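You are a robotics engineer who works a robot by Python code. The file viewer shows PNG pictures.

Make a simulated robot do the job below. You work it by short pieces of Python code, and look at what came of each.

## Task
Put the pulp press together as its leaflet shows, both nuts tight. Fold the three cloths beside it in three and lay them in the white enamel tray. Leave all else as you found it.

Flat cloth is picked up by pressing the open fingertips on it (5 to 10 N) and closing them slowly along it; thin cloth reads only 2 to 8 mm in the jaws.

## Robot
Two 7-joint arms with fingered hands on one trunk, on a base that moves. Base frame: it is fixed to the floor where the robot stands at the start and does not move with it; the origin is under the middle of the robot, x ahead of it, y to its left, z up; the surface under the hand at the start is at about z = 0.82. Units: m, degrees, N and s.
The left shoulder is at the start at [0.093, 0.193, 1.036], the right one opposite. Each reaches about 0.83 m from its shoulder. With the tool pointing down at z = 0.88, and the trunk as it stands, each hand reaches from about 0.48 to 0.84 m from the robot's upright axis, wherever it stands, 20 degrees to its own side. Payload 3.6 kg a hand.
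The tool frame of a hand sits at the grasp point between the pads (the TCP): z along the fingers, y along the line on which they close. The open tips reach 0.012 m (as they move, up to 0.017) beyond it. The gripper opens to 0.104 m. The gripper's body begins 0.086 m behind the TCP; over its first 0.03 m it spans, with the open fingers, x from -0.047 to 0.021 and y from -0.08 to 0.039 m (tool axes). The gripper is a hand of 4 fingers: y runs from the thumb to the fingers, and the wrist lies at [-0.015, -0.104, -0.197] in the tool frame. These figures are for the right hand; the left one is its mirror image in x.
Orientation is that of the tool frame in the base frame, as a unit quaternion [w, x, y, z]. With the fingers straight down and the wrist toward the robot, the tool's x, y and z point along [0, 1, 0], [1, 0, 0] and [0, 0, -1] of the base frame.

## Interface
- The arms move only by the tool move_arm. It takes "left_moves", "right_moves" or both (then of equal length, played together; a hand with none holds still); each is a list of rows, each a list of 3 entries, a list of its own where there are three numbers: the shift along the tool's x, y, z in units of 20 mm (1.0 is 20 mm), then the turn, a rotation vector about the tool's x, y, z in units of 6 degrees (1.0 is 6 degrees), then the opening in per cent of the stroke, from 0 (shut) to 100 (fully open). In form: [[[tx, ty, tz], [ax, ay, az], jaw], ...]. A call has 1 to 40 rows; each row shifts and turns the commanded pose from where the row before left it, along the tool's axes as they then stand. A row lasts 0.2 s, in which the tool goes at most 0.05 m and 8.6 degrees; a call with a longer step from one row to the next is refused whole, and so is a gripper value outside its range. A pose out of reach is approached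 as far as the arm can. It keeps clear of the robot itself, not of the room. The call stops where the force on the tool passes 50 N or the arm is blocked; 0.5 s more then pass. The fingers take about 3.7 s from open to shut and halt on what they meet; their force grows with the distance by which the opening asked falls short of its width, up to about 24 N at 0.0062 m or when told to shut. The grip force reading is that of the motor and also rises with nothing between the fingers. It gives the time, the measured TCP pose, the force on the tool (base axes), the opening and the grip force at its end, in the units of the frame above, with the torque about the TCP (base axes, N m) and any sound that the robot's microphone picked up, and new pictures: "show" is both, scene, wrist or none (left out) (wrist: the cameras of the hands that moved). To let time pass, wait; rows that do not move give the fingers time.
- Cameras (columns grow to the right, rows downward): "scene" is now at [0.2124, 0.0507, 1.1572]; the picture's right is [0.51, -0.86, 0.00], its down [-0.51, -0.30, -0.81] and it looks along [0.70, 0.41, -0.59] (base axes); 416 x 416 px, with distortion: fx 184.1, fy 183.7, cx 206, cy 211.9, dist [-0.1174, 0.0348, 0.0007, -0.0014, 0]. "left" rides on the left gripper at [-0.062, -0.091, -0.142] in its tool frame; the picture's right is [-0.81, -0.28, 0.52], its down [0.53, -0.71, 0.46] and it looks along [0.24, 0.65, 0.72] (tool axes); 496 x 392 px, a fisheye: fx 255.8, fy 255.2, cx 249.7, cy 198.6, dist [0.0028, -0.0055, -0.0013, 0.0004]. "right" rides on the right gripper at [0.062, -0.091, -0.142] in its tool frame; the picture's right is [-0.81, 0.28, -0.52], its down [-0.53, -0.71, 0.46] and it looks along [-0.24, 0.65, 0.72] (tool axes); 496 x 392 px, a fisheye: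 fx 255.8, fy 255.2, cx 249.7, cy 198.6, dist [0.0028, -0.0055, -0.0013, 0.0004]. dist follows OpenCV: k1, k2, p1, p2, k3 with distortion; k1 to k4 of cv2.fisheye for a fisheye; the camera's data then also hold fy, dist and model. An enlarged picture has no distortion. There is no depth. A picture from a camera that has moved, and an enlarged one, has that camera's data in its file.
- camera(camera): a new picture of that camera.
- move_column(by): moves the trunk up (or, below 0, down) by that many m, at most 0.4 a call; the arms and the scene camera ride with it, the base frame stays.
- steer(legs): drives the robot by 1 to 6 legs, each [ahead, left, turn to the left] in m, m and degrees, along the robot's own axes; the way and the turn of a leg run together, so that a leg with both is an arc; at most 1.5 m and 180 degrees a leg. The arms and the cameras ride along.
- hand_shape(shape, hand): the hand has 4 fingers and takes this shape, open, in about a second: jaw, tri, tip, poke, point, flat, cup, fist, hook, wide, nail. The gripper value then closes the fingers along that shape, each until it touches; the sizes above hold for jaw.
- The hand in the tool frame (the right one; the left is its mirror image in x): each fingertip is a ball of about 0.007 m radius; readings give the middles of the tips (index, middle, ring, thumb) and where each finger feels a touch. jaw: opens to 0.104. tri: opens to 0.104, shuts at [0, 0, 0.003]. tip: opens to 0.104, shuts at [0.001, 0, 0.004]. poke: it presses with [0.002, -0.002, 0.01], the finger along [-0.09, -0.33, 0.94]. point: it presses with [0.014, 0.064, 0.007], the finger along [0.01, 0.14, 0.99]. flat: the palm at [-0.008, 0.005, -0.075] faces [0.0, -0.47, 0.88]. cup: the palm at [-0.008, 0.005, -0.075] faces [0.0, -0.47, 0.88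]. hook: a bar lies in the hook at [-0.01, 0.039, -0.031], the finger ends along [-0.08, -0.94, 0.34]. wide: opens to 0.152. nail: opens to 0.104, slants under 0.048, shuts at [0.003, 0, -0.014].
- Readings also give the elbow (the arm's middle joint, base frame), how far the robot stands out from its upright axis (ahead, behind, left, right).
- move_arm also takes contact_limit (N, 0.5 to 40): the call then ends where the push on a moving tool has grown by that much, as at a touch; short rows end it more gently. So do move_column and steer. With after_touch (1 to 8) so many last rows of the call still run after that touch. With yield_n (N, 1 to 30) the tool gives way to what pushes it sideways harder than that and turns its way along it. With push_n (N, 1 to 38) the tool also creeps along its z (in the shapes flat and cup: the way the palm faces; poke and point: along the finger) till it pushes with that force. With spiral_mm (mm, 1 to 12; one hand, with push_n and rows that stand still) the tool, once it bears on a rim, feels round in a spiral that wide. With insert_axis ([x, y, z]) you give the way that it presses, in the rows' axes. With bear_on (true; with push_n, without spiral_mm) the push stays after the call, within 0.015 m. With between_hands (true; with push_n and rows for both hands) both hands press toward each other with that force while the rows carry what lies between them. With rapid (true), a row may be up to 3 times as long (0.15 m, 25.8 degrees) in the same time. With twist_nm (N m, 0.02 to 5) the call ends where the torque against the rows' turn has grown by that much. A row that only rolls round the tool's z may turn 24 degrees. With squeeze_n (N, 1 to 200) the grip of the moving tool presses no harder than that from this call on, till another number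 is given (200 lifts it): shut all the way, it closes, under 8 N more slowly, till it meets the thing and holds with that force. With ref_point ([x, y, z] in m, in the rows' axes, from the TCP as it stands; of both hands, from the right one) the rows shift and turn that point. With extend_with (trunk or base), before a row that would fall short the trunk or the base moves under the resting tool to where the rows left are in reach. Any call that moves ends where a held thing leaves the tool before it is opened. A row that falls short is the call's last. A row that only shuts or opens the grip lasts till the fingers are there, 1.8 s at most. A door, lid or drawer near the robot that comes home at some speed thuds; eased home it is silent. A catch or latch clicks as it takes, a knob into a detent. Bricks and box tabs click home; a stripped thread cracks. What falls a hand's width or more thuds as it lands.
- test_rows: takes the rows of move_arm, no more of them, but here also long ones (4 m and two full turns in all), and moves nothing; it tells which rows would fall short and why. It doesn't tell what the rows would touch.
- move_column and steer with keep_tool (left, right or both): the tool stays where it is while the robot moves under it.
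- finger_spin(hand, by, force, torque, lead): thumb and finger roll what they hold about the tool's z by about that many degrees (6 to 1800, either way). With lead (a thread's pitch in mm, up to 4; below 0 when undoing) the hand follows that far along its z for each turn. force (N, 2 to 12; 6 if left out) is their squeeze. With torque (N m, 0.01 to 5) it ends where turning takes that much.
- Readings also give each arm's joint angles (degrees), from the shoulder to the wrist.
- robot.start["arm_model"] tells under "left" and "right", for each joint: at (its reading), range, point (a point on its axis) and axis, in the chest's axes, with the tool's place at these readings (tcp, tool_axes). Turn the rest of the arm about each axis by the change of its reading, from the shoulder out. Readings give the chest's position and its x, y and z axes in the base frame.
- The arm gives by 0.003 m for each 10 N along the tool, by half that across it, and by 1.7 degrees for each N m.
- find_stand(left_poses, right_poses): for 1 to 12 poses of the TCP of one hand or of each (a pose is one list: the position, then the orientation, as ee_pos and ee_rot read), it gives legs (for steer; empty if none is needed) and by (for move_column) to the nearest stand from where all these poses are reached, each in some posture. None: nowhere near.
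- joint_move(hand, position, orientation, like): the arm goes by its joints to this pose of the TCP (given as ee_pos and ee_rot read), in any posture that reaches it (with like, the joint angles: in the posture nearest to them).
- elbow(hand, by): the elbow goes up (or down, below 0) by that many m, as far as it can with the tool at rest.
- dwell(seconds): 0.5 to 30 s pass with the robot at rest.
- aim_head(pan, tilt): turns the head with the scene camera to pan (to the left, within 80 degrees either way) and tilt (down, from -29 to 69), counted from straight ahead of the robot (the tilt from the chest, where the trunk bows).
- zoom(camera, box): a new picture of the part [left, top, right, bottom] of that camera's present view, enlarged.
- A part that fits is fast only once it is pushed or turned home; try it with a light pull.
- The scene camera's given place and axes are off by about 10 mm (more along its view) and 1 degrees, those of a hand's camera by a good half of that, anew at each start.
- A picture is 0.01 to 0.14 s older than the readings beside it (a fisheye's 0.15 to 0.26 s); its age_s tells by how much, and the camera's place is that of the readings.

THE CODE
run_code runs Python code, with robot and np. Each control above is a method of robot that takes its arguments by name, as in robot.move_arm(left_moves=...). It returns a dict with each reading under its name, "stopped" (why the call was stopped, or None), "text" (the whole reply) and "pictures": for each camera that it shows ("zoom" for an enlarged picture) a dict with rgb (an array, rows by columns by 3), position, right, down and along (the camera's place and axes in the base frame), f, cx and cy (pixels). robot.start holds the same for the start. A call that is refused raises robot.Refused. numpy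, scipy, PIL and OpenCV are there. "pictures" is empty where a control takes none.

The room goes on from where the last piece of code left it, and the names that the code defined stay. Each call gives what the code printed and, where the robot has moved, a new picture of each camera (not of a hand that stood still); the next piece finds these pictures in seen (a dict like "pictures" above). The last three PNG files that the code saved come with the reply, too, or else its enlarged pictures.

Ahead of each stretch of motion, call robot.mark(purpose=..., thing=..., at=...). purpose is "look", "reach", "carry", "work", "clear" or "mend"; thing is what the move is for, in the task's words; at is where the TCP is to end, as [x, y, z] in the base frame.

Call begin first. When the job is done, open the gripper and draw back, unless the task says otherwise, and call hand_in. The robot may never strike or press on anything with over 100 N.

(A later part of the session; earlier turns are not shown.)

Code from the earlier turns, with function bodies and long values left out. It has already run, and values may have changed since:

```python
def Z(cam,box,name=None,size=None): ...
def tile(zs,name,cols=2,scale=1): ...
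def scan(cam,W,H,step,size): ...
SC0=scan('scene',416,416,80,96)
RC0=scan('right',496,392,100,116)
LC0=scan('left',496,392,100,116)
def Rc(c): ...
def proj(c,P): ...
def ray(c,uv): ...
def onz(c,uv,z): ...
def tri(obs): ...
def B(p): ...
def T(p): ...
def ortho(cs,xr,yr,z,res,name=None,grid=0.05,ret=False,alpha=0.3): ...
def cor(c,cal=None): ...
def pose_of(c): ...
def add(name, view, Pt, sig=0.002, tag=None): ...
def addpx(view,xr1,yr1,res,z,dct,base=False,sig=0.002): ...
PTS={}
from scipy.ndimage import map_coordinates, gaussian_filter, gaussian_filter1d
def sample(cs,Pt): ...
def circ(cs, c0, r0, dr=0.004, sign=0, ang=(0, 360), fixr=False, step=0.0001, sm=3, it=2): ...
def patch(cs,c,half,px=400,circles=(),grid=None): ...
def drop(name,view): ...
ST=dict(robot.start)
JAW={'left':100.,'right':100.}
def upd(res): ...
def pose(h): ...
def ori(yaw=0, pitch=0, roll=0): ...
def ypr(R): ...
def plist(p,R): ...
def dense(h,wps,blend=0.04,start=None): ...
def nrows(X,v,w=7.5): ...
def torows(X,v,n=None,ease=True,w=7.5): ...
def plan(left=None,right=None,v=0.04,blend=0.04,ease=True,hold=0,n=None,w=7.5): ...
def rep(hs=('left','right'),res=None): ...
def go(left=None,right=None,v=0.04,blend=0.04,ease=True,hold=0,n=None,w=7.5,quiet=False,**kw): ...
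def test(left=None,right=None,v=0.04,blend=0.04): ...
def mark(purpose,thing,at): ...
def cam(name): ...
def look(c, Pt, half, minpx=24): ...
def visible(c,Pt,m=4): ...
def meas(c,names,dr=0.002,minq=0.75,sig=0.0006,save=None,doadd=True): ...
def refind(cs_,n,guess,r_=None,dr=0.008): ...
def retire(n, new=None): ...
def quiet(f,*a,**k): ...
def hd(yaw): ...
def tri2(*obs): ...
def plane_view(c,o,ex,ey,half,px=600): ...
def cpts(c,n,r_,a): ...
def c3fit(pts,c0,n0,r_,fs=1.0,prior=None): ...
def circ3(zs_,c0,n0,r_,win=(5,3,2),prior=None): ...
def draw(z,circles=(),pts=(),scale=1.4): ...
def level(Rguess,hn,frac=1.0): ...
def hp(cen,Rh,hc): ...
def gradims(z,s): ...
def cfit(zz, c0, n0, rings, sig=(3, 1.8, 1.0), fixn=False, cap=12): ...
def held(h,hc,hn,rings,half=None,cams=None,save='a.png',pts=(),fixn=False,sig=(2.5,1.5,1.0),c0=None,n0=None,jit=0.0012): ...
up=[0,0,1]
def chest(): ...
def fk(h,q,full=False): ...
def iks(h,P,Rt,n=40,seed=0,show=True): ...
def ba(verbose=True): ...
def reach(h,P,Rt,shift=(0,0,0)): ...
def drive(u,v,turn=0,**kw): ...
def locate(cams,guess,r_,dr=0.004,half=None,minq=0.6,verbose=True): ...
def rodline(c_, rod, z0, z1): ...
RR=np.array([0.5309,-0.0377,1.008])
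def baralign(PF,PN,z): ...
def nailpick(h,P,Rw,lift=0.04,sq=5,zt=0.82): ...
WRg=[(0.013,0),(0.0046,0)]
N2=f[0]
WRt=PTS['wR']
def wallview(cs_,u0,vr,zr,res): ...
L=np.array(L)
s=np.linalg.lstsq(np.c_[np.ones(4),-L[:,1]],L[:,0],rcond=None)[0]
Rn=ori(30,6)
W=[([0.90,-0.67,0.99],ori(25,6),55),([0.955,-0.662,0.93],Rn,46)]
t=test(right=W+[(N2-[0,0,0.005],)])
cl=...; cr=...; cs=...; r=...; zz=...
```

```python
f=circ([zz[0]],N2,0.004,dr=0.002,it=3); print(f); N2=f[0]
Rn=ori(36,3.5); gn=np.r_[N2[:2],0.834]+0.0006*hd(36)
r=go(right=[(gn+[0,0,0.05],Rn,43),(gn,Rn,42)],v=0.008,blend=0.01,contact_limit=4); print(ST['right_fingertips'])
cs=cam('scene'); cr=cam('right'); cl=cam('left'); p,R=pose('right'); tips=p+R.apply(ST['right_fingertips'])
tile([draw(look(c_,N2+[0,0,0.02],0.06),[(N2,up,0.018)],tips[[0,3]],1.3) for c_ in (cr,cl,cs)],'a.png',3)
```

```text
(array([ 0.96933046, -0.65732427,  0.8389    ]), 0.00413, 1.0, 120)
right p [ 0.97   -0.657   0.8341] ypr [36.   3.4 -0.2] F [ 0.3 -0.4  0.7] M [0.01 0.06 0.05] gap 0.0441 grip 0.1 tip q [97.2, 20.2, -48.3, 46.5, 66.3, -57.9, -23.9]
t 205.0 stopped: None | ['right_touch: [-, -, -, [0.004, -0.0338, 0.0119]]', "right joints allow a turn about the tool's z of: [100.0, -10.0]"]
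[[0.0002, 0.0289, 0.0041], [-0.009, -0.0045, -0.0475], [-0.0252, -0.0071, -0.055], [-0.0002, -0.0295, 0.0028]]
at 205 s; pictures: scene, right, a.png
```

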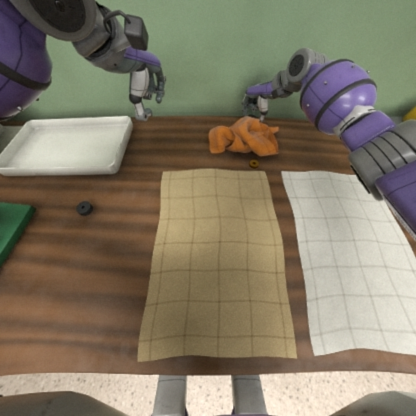

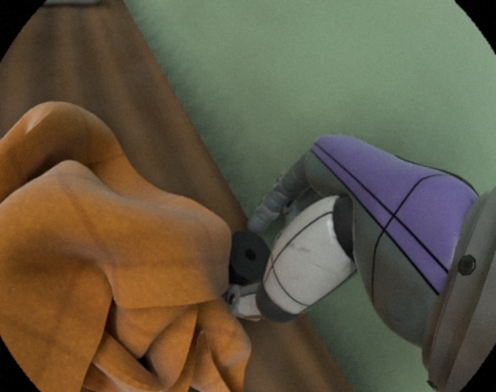

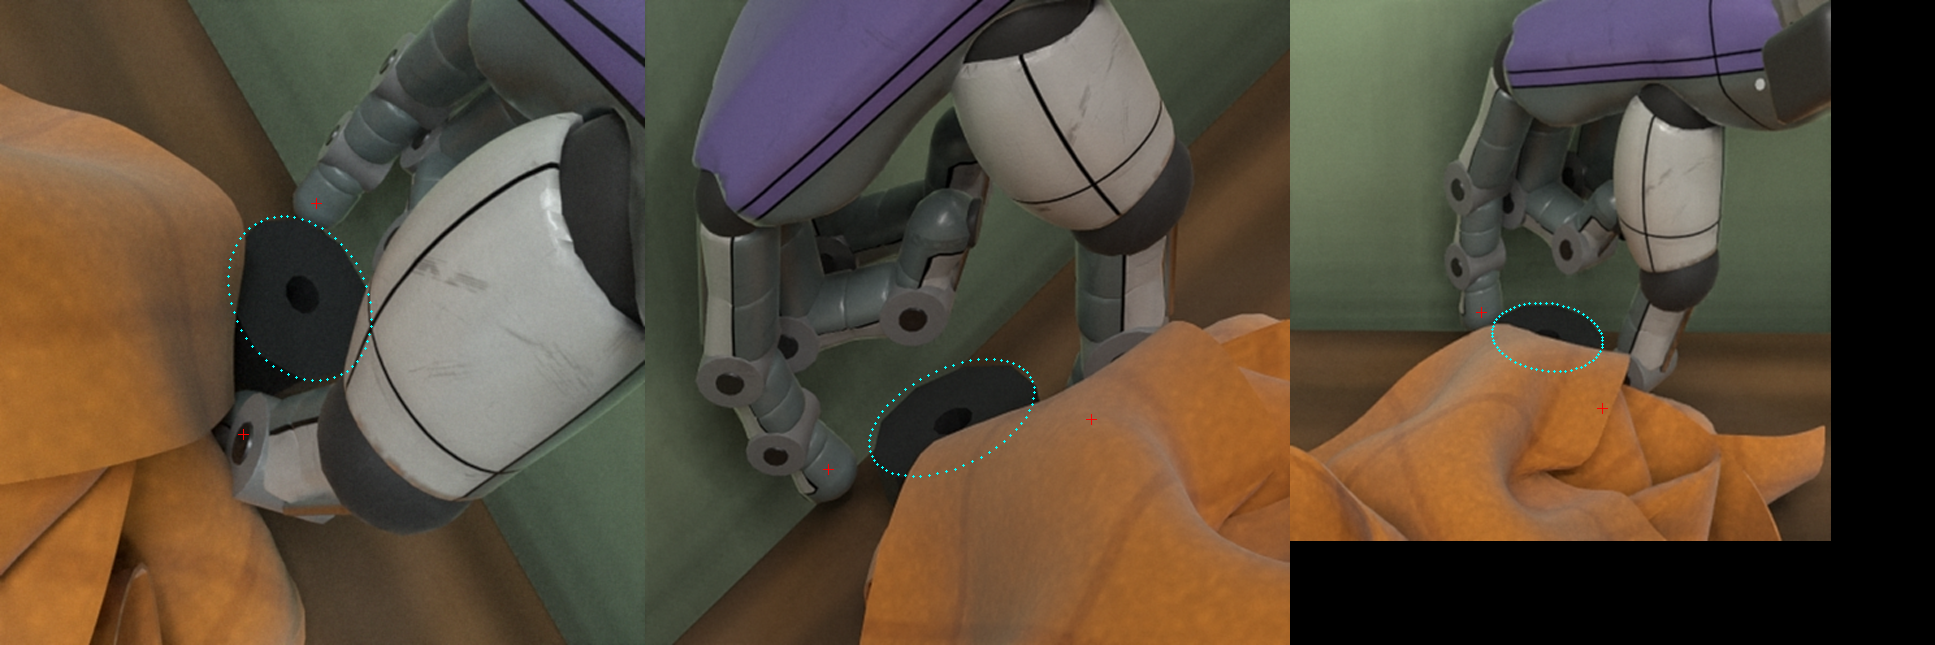

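```python
r=go(right=[(None,None,0)],n=1,hold=1,squeeze_n=9); print(ST['right_fingertips'])
mark('carry','nut',[0.75,-0.80,1.06])
p,R=pose('right'); NC=R.inv().apply(N2-p); NN=R.inv().apply([0,0,1])
r=go(right=[(p+[0,-0.002,0.05],)],v=0.01,hold=1)
NR=[(0.0174,0),(0.004,0)]
c,n,zz=held('right',NC,NN,NR,cams=('scene','left','right'),half=0.035,sig=(3,2,1.2),save='b.png')
p,R=pose('right'); NC=R.inv().apply(c-p); NN=R.inv().apply(n); print(NC,NN)
WRt=PTS['wR']+[-0.0004,-0.0003,0]; Rw=ori(-68,0)
WR=[([0.93,-0.70,0.98],ori(30,3)),([0.76,-0.80,1.06],ori(15,0))]
WL=[([0.77,-0.45,0.97],ori(-35,0)),([0.772,-0.61,0.92],ori(-62,0)),(np.r_[WRt[:2],0.855],Rw,35)]
t=test(left=WL,right=WR,v=0.025)
if 'every row' in t['text']:
    mark('reach','washer',np.r_[WRt[:2],0.815])
    r=go(left=WL,right=WR,v=0.025,blend=0.03,hold=2)
    cs=cam('scene'); cr=cam('right'); cl=cam('left'); p,R=pose('left'); tips=p+R.apply(ST['left_fingertips'])
    meas(cl,['wR'],dr=0.003,doadd=False)
    tile([draw(look(c_,WRt+[0,0,0.02],0.06),[(WRt,up,0.013)],tips,1.3) for c_ in (cs,cl,cr)],'a.png',3)
```

```text
right p [ 0.97   -0.6571  0.8341] ypr [36.   3.4 -0.2] F [ 0.3 -0.4  0.5] M [0.02 0.06 0.04] gap 0.0288 grip 9.2 tip q [97.2, 20.2, -48.3, 46.5, 66.3, -57.9, -23.9]
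t 206.7 stopped: None | ['left_mean force: [-0.43, 0.09, -0.27]', 'right_mean force: [0.39, -0.26, 0.56]', 'right_touch: [[0.0012, 0.0146, 0.0045], -, -, [-0.0013, -0.0192, 0.003]]', "right joints allow a turn about the tool's z of: [100.0, -10.0]"]
[[0.0012, 0.0199, 0.0036], [-0.0089, -0.0042, -0.0531], [-0.0253, -0.0065, -0.0619], [0.0001, -0.0242, 0.0022]]
right p [ 0.97   -0.6591  0.8843] ypr [36.   3.4 -0.2] F [ 0.3  0.2 -0.2] M [-0.04  0.04  0.01] gap 0.0288 grip 9.1 tip q [101.7, 22.3, -50.2, 50.2, 68.0, -62.3, -20.1]
t 208.8 stopped: None | ['right_touch: [[0.0014, 0.0153, 0.004], -, -, [-0.0007, -0.0184, 0.0033]]', "right joints allow a turn about the tool's z of: [100.0, -20.0]"]
centre [ 0.9704 -0.6591  0.8885] n [-0.035 -0.029  0.999] tilt 2.6 q [0.45, 0.45, 0.45, 0.45, 0.408] off the guess [ 1.1  0.2 -0.6]
[-0.00031011  0.00061902 -0.00412351] [-0.00597068  0.01422338 -0.99988102]
15 rows: every row is in reach
left fingertips at the last pose, as now bent (base frame): [[0.966, -0.335, 0.869], [0.954, -0.307, 0.902], [0.964, -0.294, 0.91], [0.931, -0.298, 0.87]]
right fingertips at the last pose, as now bent (base frame): [[1.014, -0.457, 1.055], [1.002, -0.479, 1.117], [1.009, -0.493, 1.125], [0.98, -0.485, 1.056]]
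left p [ 0.7703 -0.6395  0.8539] ypr [-68.1   0.1  -0.1] F [ 0.   0.1 -0.1] M [-0.   -0.01  0.02] gap 0.0354 grip 0.1 nail q [98.7, 11.8, -71.1, 84.9, 67.0, -63.8, -1.3]
right p [ 0.7599 -0.8004  1.0599] ypr [14.8 -0.1  0.1] F [ 0.4  0.2 -0.4] M [-0.01  0.03  0.  ] gap 0.0288 grip 8.7 tip q [101.9, 64.2, -38.1, 109.7, 77.3, -91.2, 22.6]
t 212.3 stopped: None | ['left_mean force: [-0.12, -0.17, -0.44]', 'right_mean force: [0.09, 0.0, -0.25]', 'right_touch: [[0.0009, 0.0145, 0.0037], -, -, [-0.0008, -0.0201, 0.0031]]', "left joints allow a turn about the tool's z of: [70.0, -130.0]", "right joints allow a turn about the tool's z of: [160.0, -120.0]"]
left wR d [-1.6  1. ] (0.01285, 0.91, 120) ok
at 212 s; pictures: scene, right, left, b.png, a.png
```

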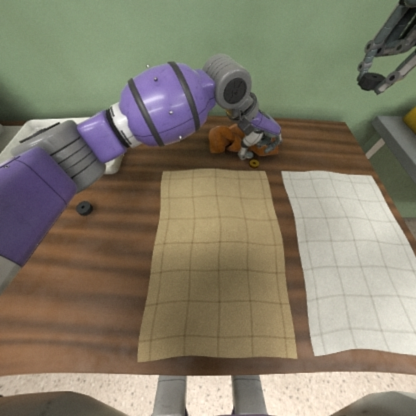

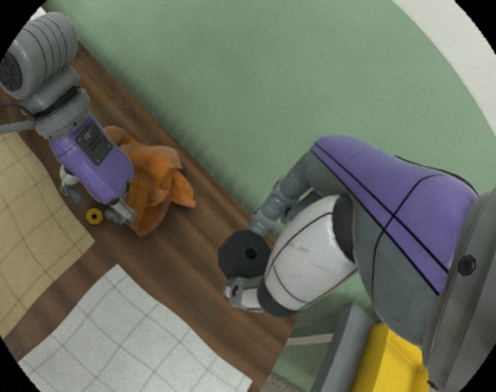

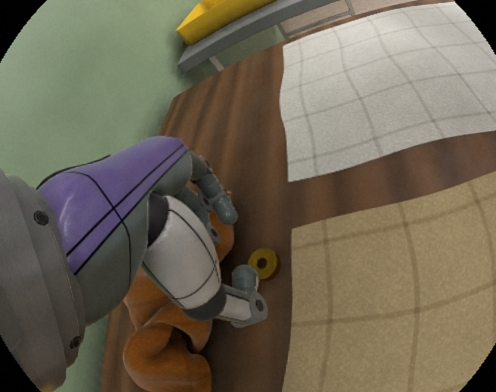

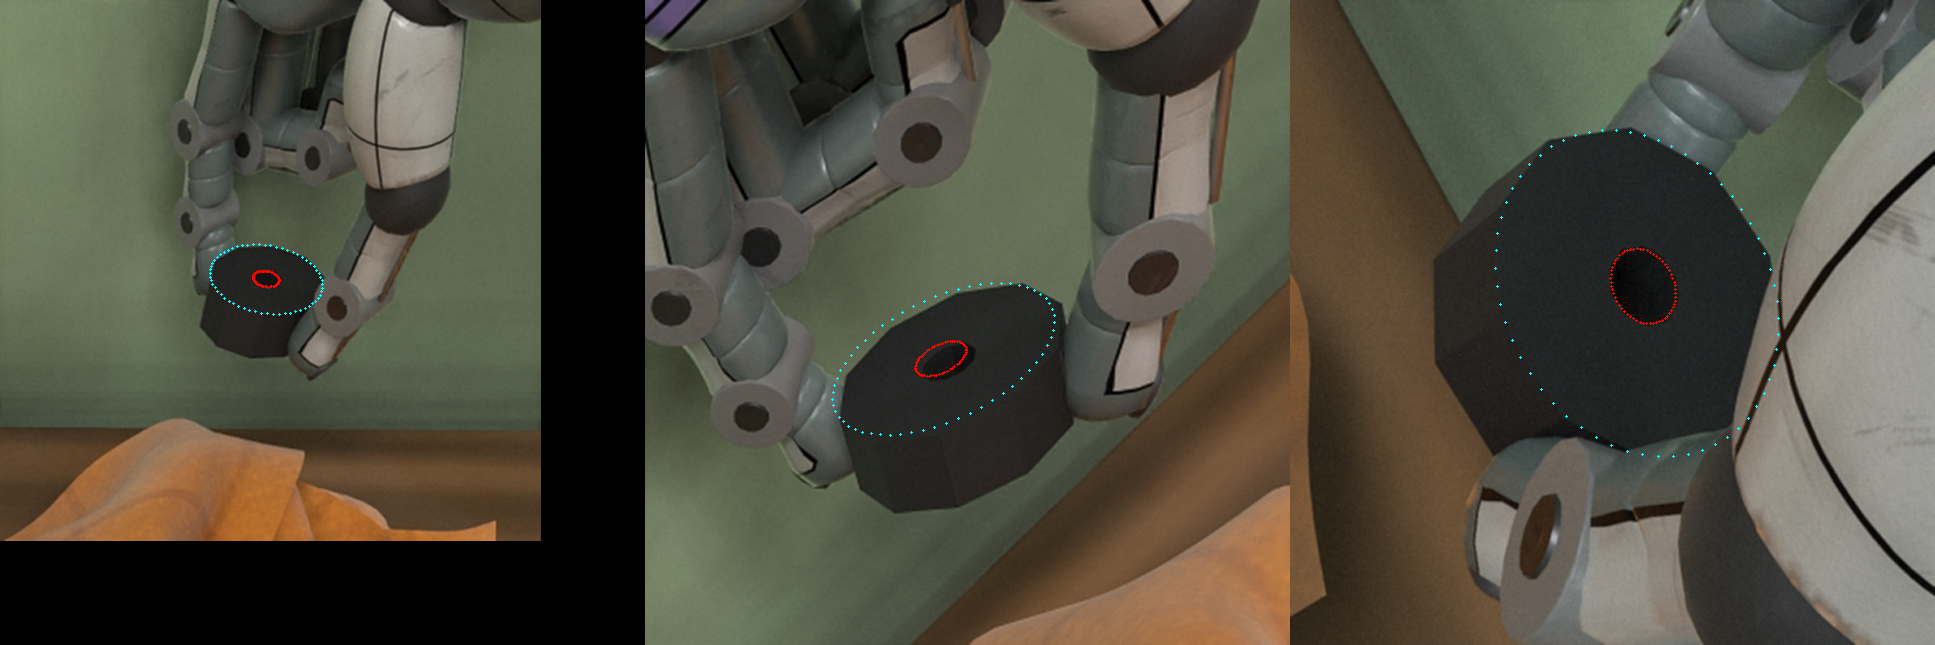

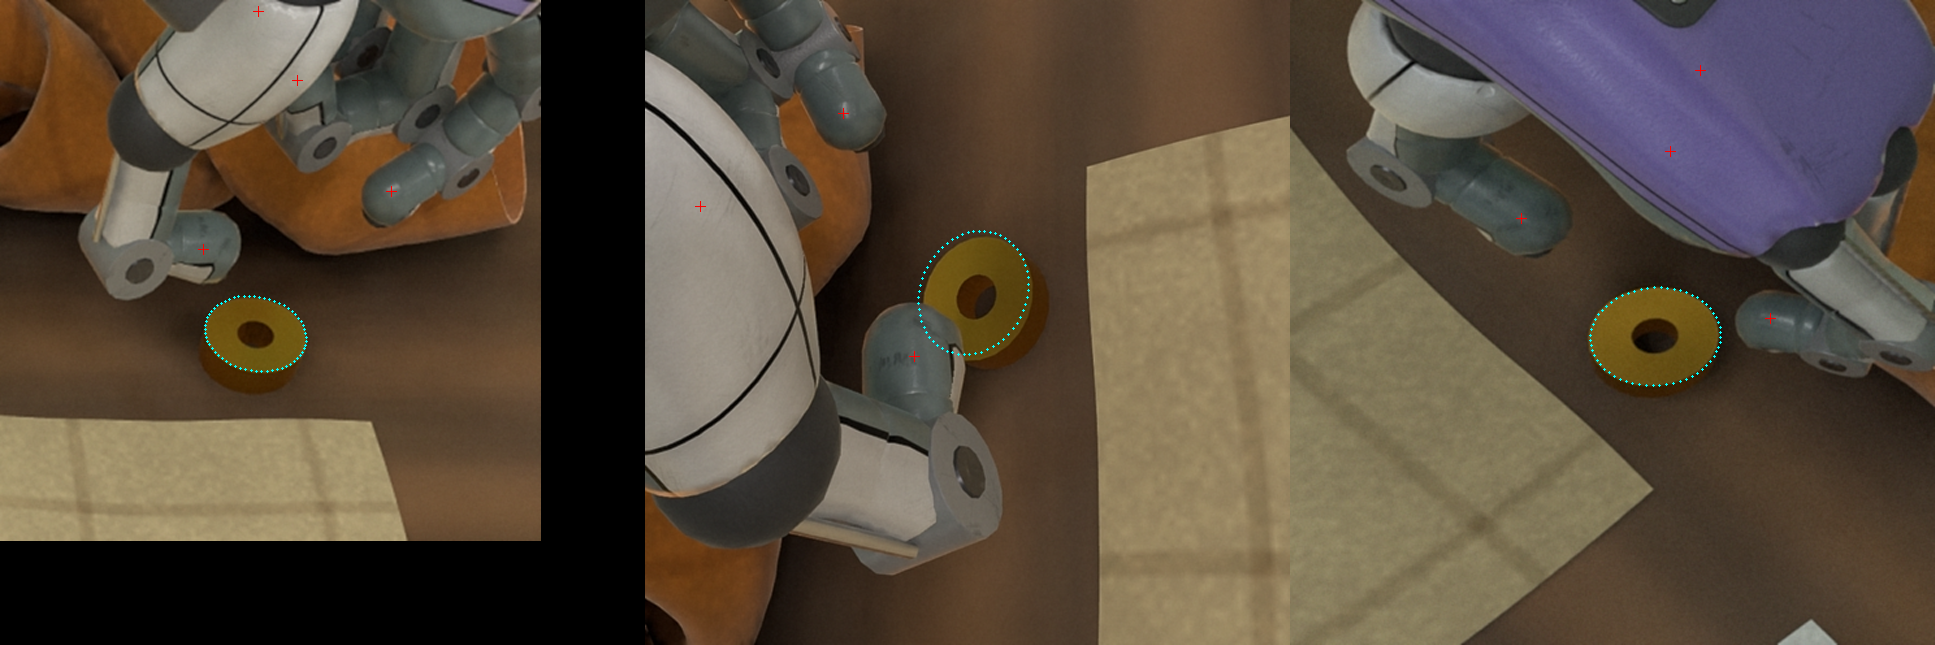

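```python
p0,R0=nailpick('left',WRt+[-0.0012,0.0008,0],Rw)
mark('carry','washer',RR+[0,0,-0.033])
r=go(left=[(p0+[0,0,0.04],)],v=0.008,ease=False,quiet=True)
r=go(left=[([0.772,-0.60,0.93],ori(-55,0)),([0.775,-0.455,0.985],ori(-20,0))],v=0.025,hold=1); print(ST['left_fingertips'])
c,n,zz=held('left',[-0.002,0.0005,-0.014],[0,0,-1],WRg,cams=('scene','left'),half=0.025,sig=(6,3,1.5),jit=0.001)
p,R=pose('left'); HC=R.inv().apply(c-p); HN=R.inv().apply(n); print(HC,HN)
```

```text
left p [ 0.7722 -0.6389  0.8126] ypr [-68.   -0.1   0. ] F [0.9 0.3 3.4] M [-0.08 -0.03  0.05] gap 0.036 grip 0.0 nail q [95.5, 11.5, -73.7, 81.9, 65.1, -59.2, -3.3]
t 215.4 stopped: None | ['left_mean force: [0.21, 0.1, 1.19]', 'left_touch: [[-0.0053, 0.0216, -0.0071], -, -, -]', 'right_mean force: [0.33, 0.13, -0.43]', 'right_touch: [[0.0018, 0.0151, 0.0038], -, -, [-0.0003, -0.0187, 0.0033]]', "left joints allow a turn about the tool's z of: [60.0, -130.0]"]
left p [ 0.7721 -0.6387  0.8124] ypr [-68.1  -0.2   0.1] F [0.2 0.3 2.8] M [-0.04 -0.03  0.05] gap 0.0219 grip 4.4 nail q [95.5, 11.5, -73.7, 81.8, 65.2, -59.3, -3.4]
t 217.1 stopped: None | ['left_mean force: [0.32, 0.16, 2.57]', 'left_touch: [[-0.0027, 0.0142, -0.0117], -, -, [-0.001, -0.0141, -0.0144]]', 'right_mean force: [0.32, 0.14, -0.46]', 'right_touch: [[0.0001, 0.0149, 0.0036], -, -, [-0.0006, -0.0189, 0.0022]]', "left joints allow a turn about the tool's z of: [60.0, -130.0]"]
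[[-0.0028, 0.0163, -0.0134], [0.0094, -0.0035, -0.0542], [0.0247, -0.0079, -0.0625], [-0.0027, -0.019, -0.015]]
left p [ 0.7738 -0.4544  0.9847] ypr [-19.8   0.3  -0.2] F [-0.7 -0.2 -0.6] M [ 0.02 -0.11  0.04] gap 0.0201 grip 3.3 nail q [107.4, 36.7, -61.2, 114.3, 58.2, -89.0, 48.5]
t 221.6 stopped: None | ['left_touch: [[-0.0021, 0.0134, -0.0133], -, -, [-0.0009, -0.0131, -0.0141]]', 'right_touch: [[0.0012, 0.0151, 0.004], -, -, [-0.0014, -0.0192, 0.0027]]', "left joints allow a turn about the tool's z of: [190.0, -160.0]"]
[[-0.0039, 0.0167, -0.0131], [0.0095, -0.0037, -0.0543], [0.0253, -0.0065, -0.0613], [-0.0027, -0.019, -0.015]]
centre [ 0.7726 -0.4563  0.9992] n [ 0.021 -0.003  1.   ] tilt 1.2 q [0.718, 0.718, 0.718, 0.718, 0.718] off the guess [-0.9  0.1  0.5]
[-0.00220466 -0.000422   -0.01450036] [ 0.00130872  0.02604501 -0.99965991]
at 222 s; pictures: scene, left, a.png
```

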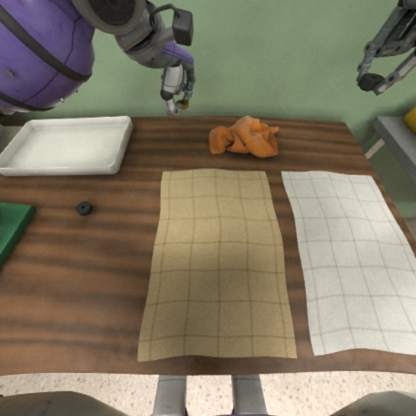

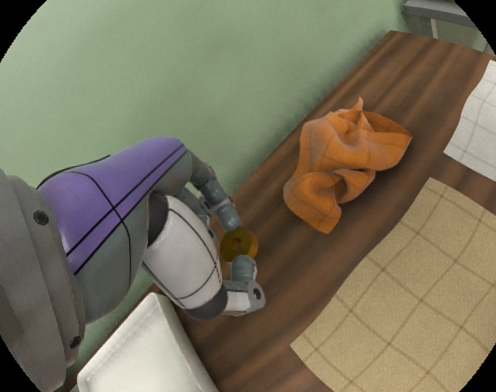

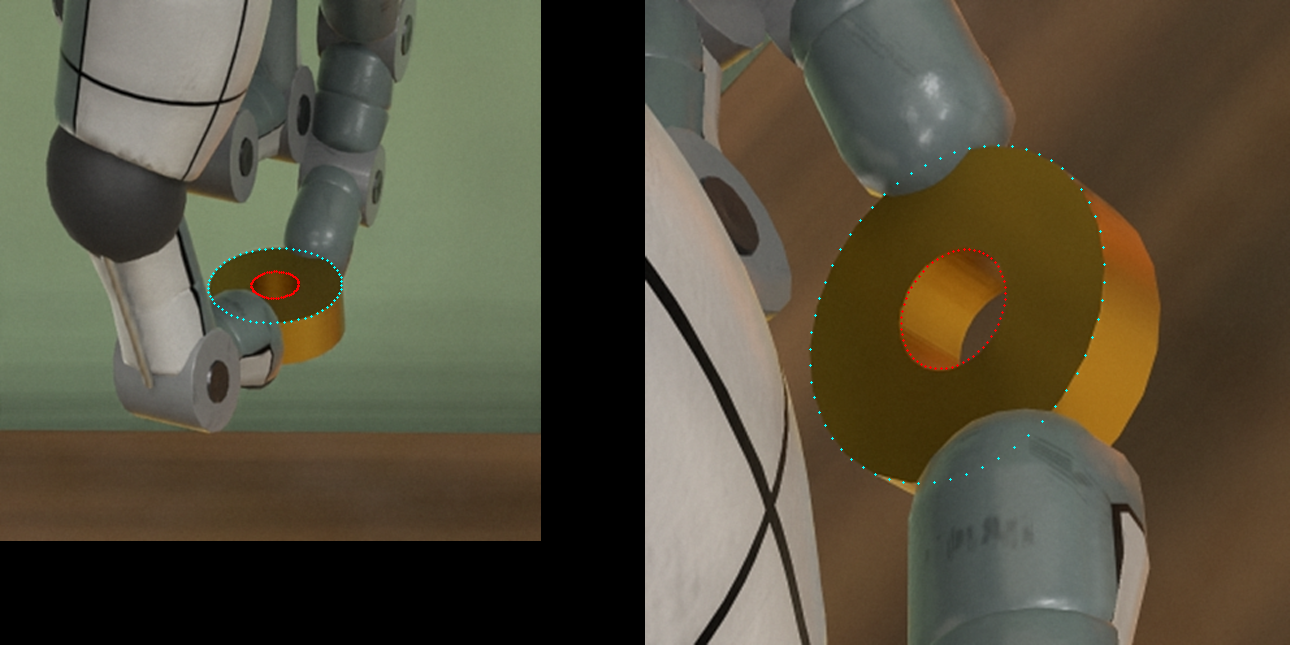

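```python
SCc=scan('scene',416,416,100,116)
for c_ in SCc: c_['cam']='scene'
r=upd(robot.move_column(by=0.08)); 
r=drive(0.0,-0.05)
R3=level(ori(-20,0),HN)
W=[hp(RR+[0,0.004,0.04],R3,HC),hp(RR+[0,0,0.015],R3,HC)]
WR=[([0.50,-0.25,1.09],ori(15,0))]
t=test(left=W+[hp(RR+[0,0,-0.02],R3,HC)],right=WR,blend=0.02)
if 'every row' in t['text']:
    r=go(left=W,right=WR,v=0.02,blend=0.02,hold=2)
    c,n,zz=held('left',HC,HN,WRg,cams=('scene','left','right'),half=0.03,sig=(4,2,1.2),pts=[RR],jit=0.001)
    off=c-0.008*n-RR; print(off,[rodline(cam(k),RR,0.98,0.995) for k in ('scene','left','right')])
```

```text
robot at [-0.012 -0.056] 0.0
left p [0.5251 0.0046 1.0643] ypr [-20.2   0.2  -0.1] F [-0.3  0.2 -0.4] M [-0.03 -0.05  0.01] gap 0.0201 grip 2.5 nail q [89.2, 27.9, -45.3, 110.4, 48.9, -98.5, 37.9]
right p [ 0.5103 -0.3412  1.1393] ypr [14.8 -0.   0.3] F [ 0.6 -0.1  0.1] M [-0.01  0.12  0.02] gap 0.0282 grip 8.9 tip q [88.7, 55.9, -26.7, 106.3, 70.3, -98.1, 18.7]
t 227.8 stopped: None | ['left_touch: [[-0.002, 0.013, -0.0133], -, -, [-0.0009, -0.0131, -0.0137]]', 'right_touch: [[0.0007, 0.0158, 0.0039], -, -, [0.0, -0.0188, 0.0038]]']
5 rows: every row is in reach
left fingertips at the last pose, as now bent (base frame): [[0.526, 0.158, 0.987], [0.504, 0.169, 1.028], [0.501, 0.185, 1.035], [0.49, 0.157, 0.988]]
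right fingertips at the last pose, as now bent (base frame): [[0.572, -0.038, 1.086], [0.56, -0.059, 1.149], [0.568, -0.073, 1.156], [0.537, -0.065, 1.087]]
left p [ 0.5324 -0.0357  1.0084] ypr [-20.2   1.6  -0. ] F [-0.3 -0.4 -0.4] M [ 0.06 -0.04  0.06] gap 0.0201 grip 3.3 nail q [84.1, 23.6, -51.1, 108.2, 39.6, -92.2, 40.2]
right p [ 0.4998 -0.2491  1.0903] ypr [14.8 -0.   0.3] F [ 0.2 -0.2 -0.2] M [0.01 0.03 0.03] gap 0.0282 grip 8.7 tip q [84.8, 48.2, -33.2, 117.4, 61.3, -98.1, 33.0]
t 229.9 stopped: None | ['left_mean force: [-0.07, -0.18, -0.33]', 'left_touch: [[-0.0016, 0.0123, -0.0134], -, -, [-0.0009, -0.0124, -0.0142]]', 'right_mean force: [0.25, -0.06, -0.22]', 'right_touch: [[0.0006, 0.016, 0.0042], -, -, [-0.0007, -0.0192, 0.003]]', "left joints allow a turn about the tool's z of: [140.0, -160.0]", "right joints allow a turn about the tool's z of: [160.0, -190.0]"]
centre [ 0.5302 -0.0377  1.0236] n [0.004 0.008 1.   ] tilt 0.5 q [0.472, 0.472, 0.472, 0.472, 0.472] off the guess [-0.6 -0.2  0.8]
[-0.00072243 -0.00004413  0.00763685] [(array([-0.01,  1.  ]), 0.7, 6.5), (array([-0.24,  0.97]), -0.08, 8.0), (array([-0.81,  0.58]), -0.65, 6.7)]
at 230 s; pictures: scene, right, left, a.png
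```

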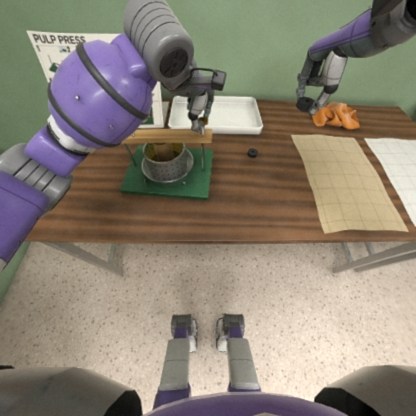

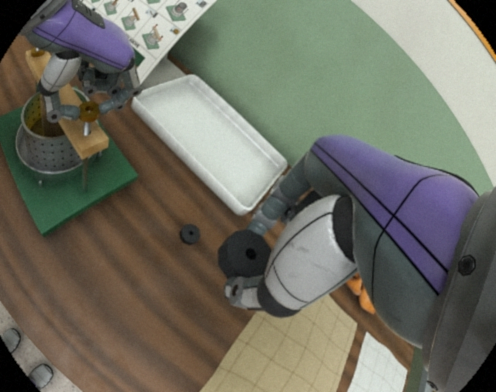

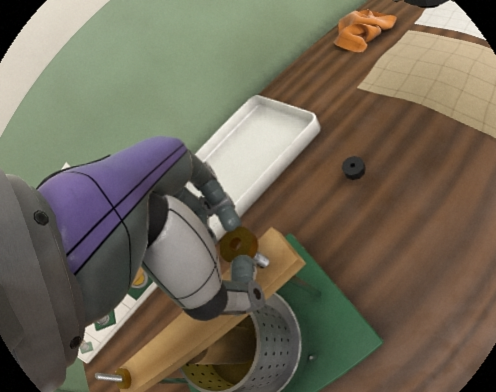

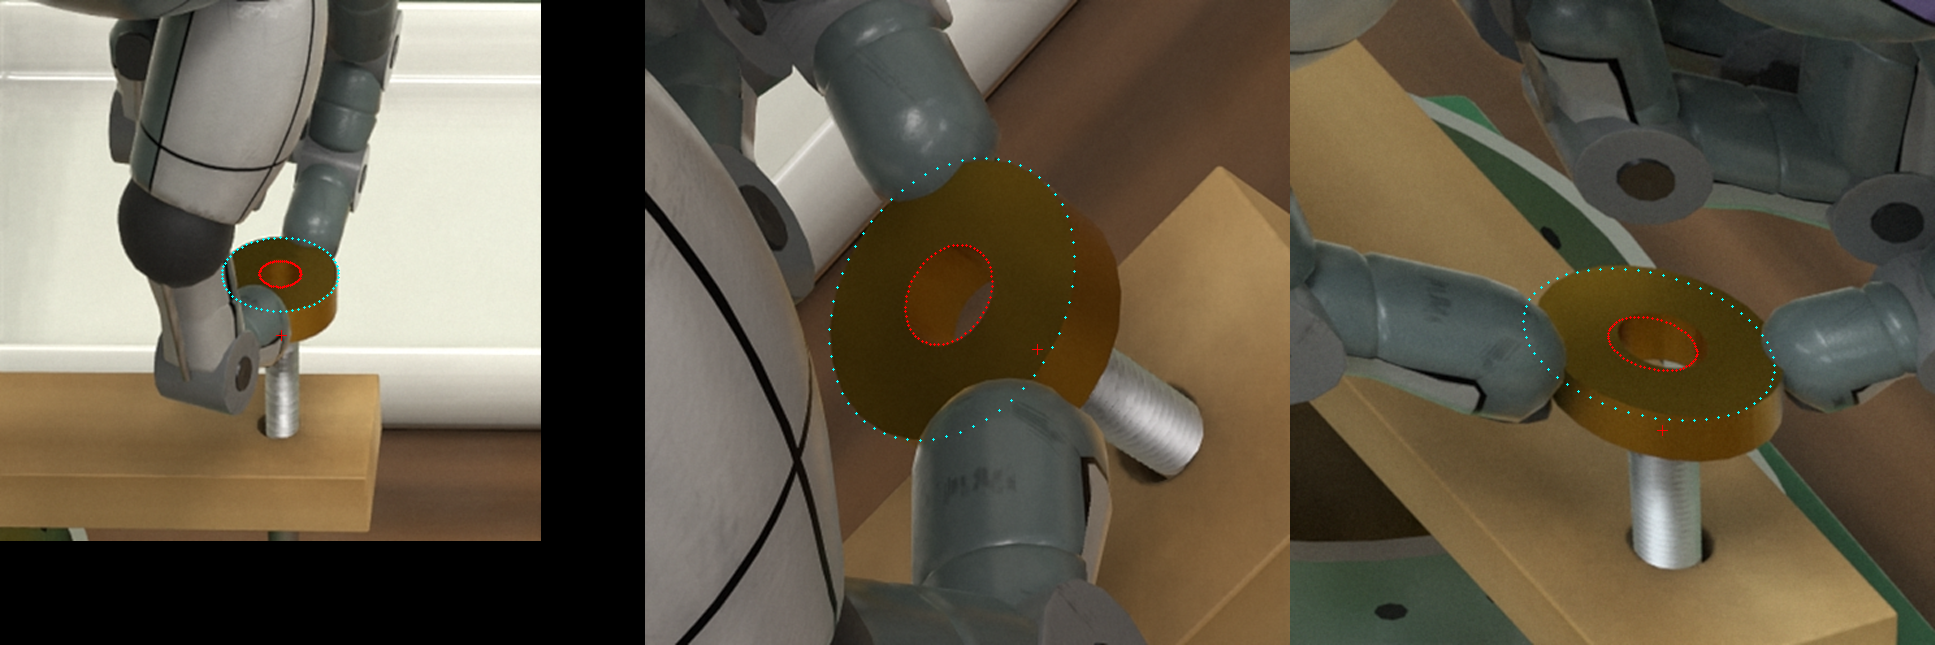

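```python
p,R=pose('left'); HC=R.inv().apply(c-p); HN=R.inv().apply(n); d=np.array([0.0003,-0.0002,0])
r=go(left=[(p+d+[0,0,-0.004],),(p+d+[0,0,-0.033],)],v=0.004,blend=0.001,contact_limit=3)
p,R=pose('left'); print(p+R.apply(HC))
c,n,zz=held('left',HC,HN,WRg[:1],cams=('scene','left','right'),half=0.03,sig=(3,2,1.2),pts=[RR],jit=0.001)
```

```text
left p [ 0.5324 -0.0357  0.9753] ypr [-20.2   1.6  -0. ] F [-0.   0.2 -0.4] M [-0.02 -0.02  0.01] gap 0.0201 grip 3.2 nail q [80.4, 24.4, -52.6, 107.8, 36.6, -88.4, 40.1]
t 232.5 stopped: None | ['left_touch: [[-0.0023, 0.0128, -0.0131], -, -, [-0.0008, -0.0133, -0.0146]]', 'right_touch: [[0.0002, 0.0167, 0.0039], -, -, [-0.0016, -0.0193, 0.0036]]', "left joints allow a turn about the tool's z of: [140.0, -160.0]"]
[ 0.53020571 -0.0376807   0.99053655]
centre [ 0.531  -0.0376  0.9899] n [0.016 0.011 1.   ] tilt 1.1 q [0.506, 0.506, 0.506, 0.506, 0.506] off the guess [ 0.7  0.1 -0.6]
at 233 s; pictures: scene, left, a.png
```

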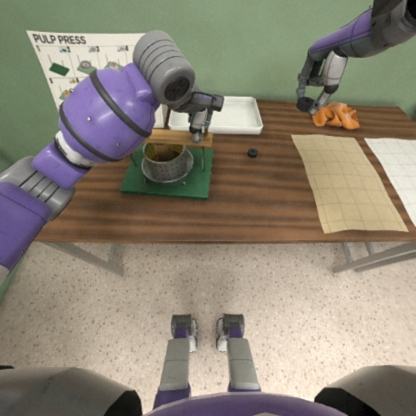

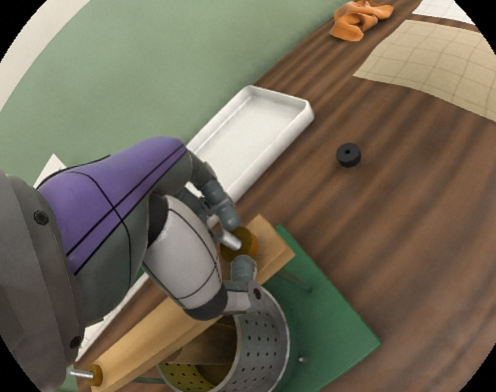

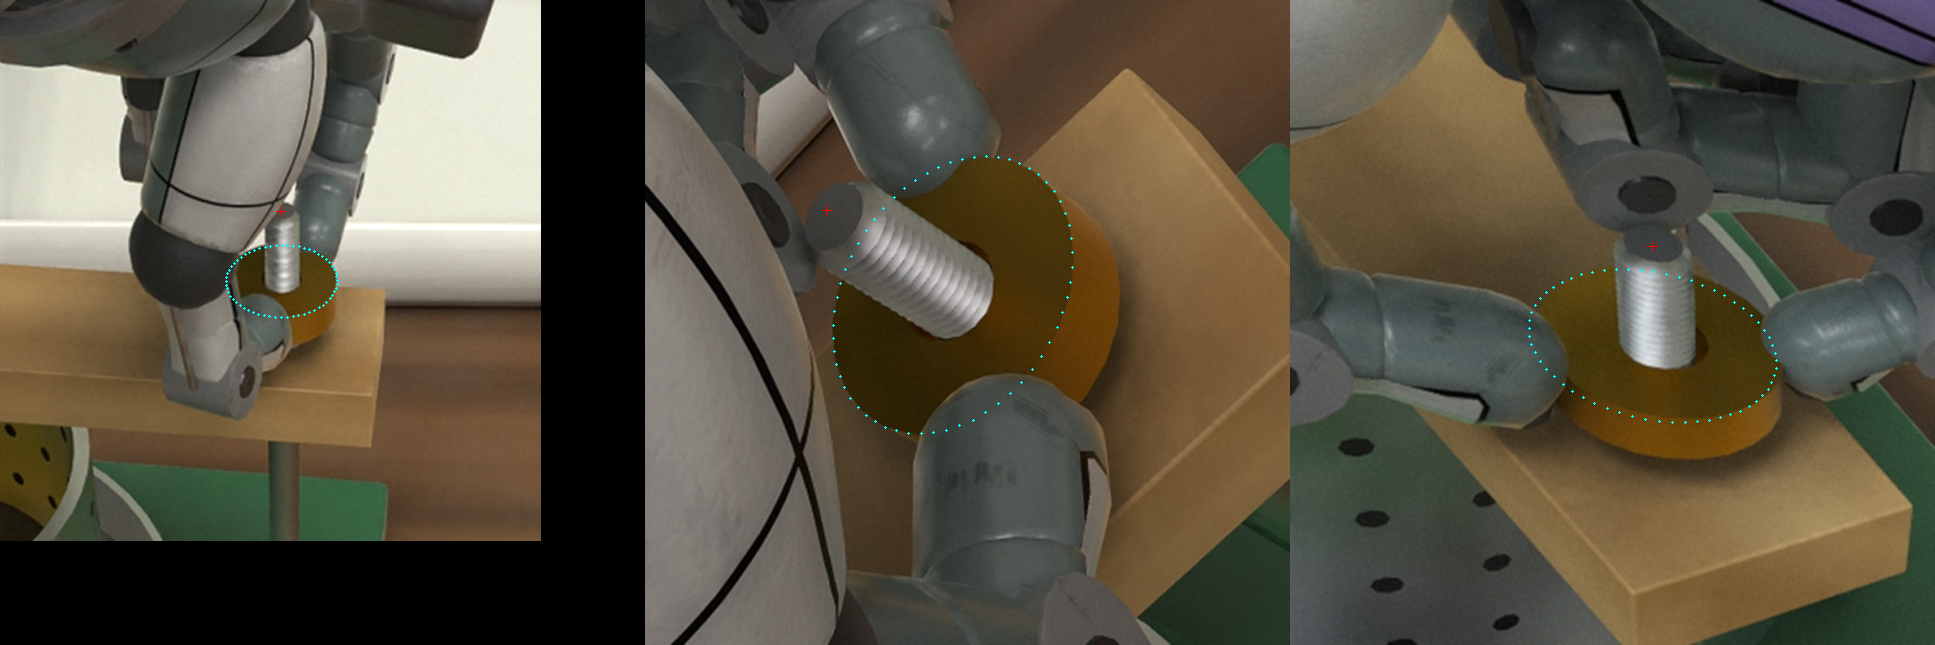

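```python
mark('clear','washer',[0.52,0.2,1.075])
r=go(left=[(p+[0,0,0.002],R,32)],n=1,hold=1,quiet=True,squeeze_n=200)
p,R=pose('left')
Rn=level(ori(70,0),NN); print(ypr(Rn))
WL=[(p+[0,0,0.06],R,35),([0.525,0.02,1.07],ori(-18,0)),([0.52,0.20,1.075],ori(-10,0))]
WR=[hp(RR+[0,-0.06,0.07],ori(55,0),NC),hp(RR+[0,0,0.045],Rn,NC),hp(RR+[0,0,0.026],Rn,NC)]
r=go(left=WL,v=0.025,blend=0.02,quiet=True)
mark('carry','nut',RR+[0,0,0.014])
t=test(right=WR+[hp(RR+[0,0,0.016],ori(0,0),NC),hp(RR+[0,0,0.016],ori(-80,0),NC)],blend=0.02)
if 'every row' in t['text']:
    r=go(right=WR,v=0.02,blend=0.02,hold=2)
    NR=[(0.0172,0),(0.004,0),(0.004,0),(0.0172,-0.018)]
    c,n,zz=held('right',NC,NN,NR,cams=('scene','left','right'),half=0.04,sig=(3,2,1.2),pts=[RR],jit=0.001)
    off=c-0.018*n-RR; print(off,[rodline(cam(k),RR,0.985,0.998) for k in ('scene','left','right')])
```

```text
[70.   0.8 -0.3]
30 rows: every row is in reach
right fingertips at the last pose, as now bent (base frame): [[0.519, 0.141, 1.015], [0.499, 0.155, 1.078], [0.484, 0.149, 1.085], [0.495, 0.178, 1.016]]
right p [ 0.5298 -0.0384  1.0281] ypr [70.   0.9 -0.4] F [0.  0.1 0. ] M [-0.05  0.01  0.01] gap 0.0282 grip 8.7 tip q [88.9, 19.5, -46.1, 90.5, 71.2, -84.7, -14.8]
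t 240.2 stopped: None | ['left_mean force: [-0.07, 0.22, -0.15]', 'right_mean force: [0.12, 0.36, 0.03]', 'right_touch: [[0.001, 0.0168, 0.004], -, -, [-0.0009, -0.019, 0.0027]]', "right joints allow a turn about the tool's z of: [180.0, -80.0]"]
centre [ 0.5292 -0.039   1.033 ] n [-0.014  0.034  0.999] tilt 2.1 q [0.521, 0.52, 0.52, 0.521, 0.521] off the guess [-1.1 -1.1  0.7]
[-0.00139827 -0.00194113  0.00697992] [(array([-0.01,  1.  ]), -0.18, 7.7), (array([0.86, 0.51]), -0.4, 7.9), (array([-0.56,  0.83]), 0.67, 7.9)]
at 240 s; pictures: scene, right, left, a.png
```

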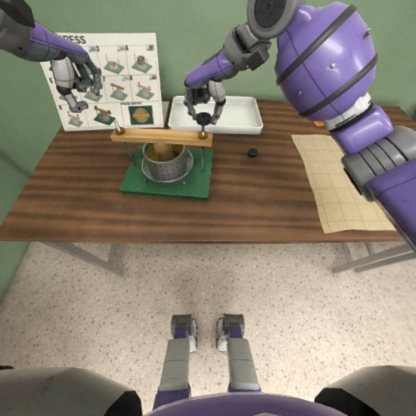

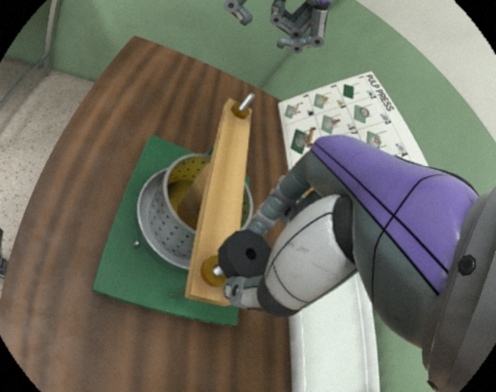

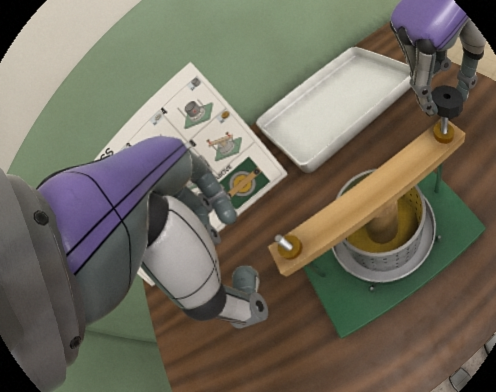

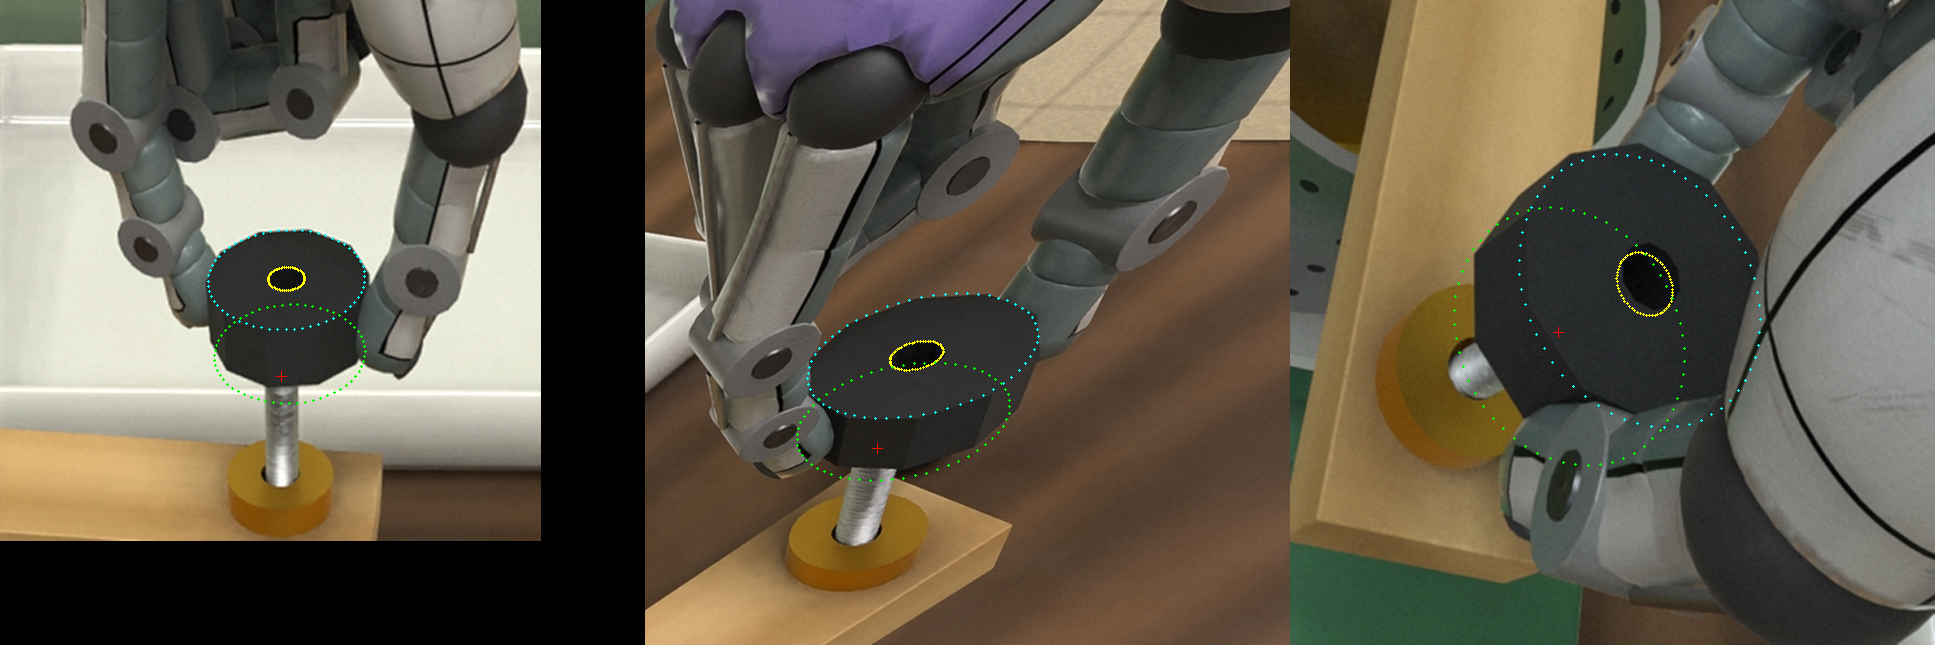

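```python
NR=[(0.0172,0),(0.004,0),(0.004,0),(0.0172,-0.0135)]
for Z_ in (zz,zz[:2],[zz[2]]):
    print(cfit(Z_,c,n,NR,sig=(2.5,1.5,1.1)))
c,n,q_=cfit(zz[:2],c,n,NR,sig=(2.5,1.5,1.1))
RRs=RR+[-0.0004,-0.0002,0]
p,R=pose('right'); NC=R.inv().apply(c-p); NN=R.inv().apply(n); Rn=level(R,NN,0.7); print(NC,NN,ypr(Rn))
NB=NC-0.018*NN
r=go(right=[hp(RRs+[0,0,0.003],Rn,NB)],n=3,hold=2)
c,n,zz=held('right',NC,NN,NR,cams=('scene','left'),half=0.04,sig=(3,2,1.2),pts=[RRs],jit=0.001)
off=c-0.018*n-RRs; print(off,[rodline(cam(k),RRs,0.985,0.998) for k in ('scene','left','right')])
```

```text
(array([ 0.52919412, -0.0389811 ,  1.03298682]), array([-0.00385841,  0.03388523,  0.99941828]), 0.525)
(array([ 0.52919255, -0.03904359,  1.03294057]), array([-0.00834538,  0.03322283,  0.99941313]), 0.677)
(array([ 0.5283636 , -0.03910481,  1.03575267]), array([0.01015214, 0.01752361, 0.99979491]), 0.632)
[ 0.00036191 -0.00076107 -0.00485564] [ 0.01305439  0.04427061 -0.99893428] [69.9  2.1  0.4]
right p [ 0.5311 -0.0369  1.0247] ypr [70.   1.7  0.4] F [-0.3  0.  -0.1] M [-0.04 -0.04 -0.02] gap 0.0282 grip 8.8 tip q [88.2, 19.4, -45.7, 89.9, 71.6, -83.8, -15.3]
t 241.3 stopped: None | ['left_mean force: [-0.03, 0.21, -0.11]', 'right_mean force: [0.02, -0.19, -0.06]', 'right_touch: [[0.0007, 0.0167, 0.0033], -, -, [-0.0016, -0.0192, 0.0032]]', "right joints allow a turn about the tool's z of: [190.0, -80.0]"]
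centre [ 0.5299 -0.0375  1.0296] n [0.003 0.015 1.   ] tilt 0.9 q [0.637, 0.637, 0.637, 0.637, 0.637] off the guess [-0.6  0.2  0.1]
[-0.00067061  0.00014621  0.00359552] [(array([-0.01,  1.  ]), -0.0, 7.7), (array([0.86, 0.5 ]), -0.05, 7.9), (array([-0.58,  0.82]), -1.3, 11.7)]
at 241 s; pictures: scene, right, a.png
```

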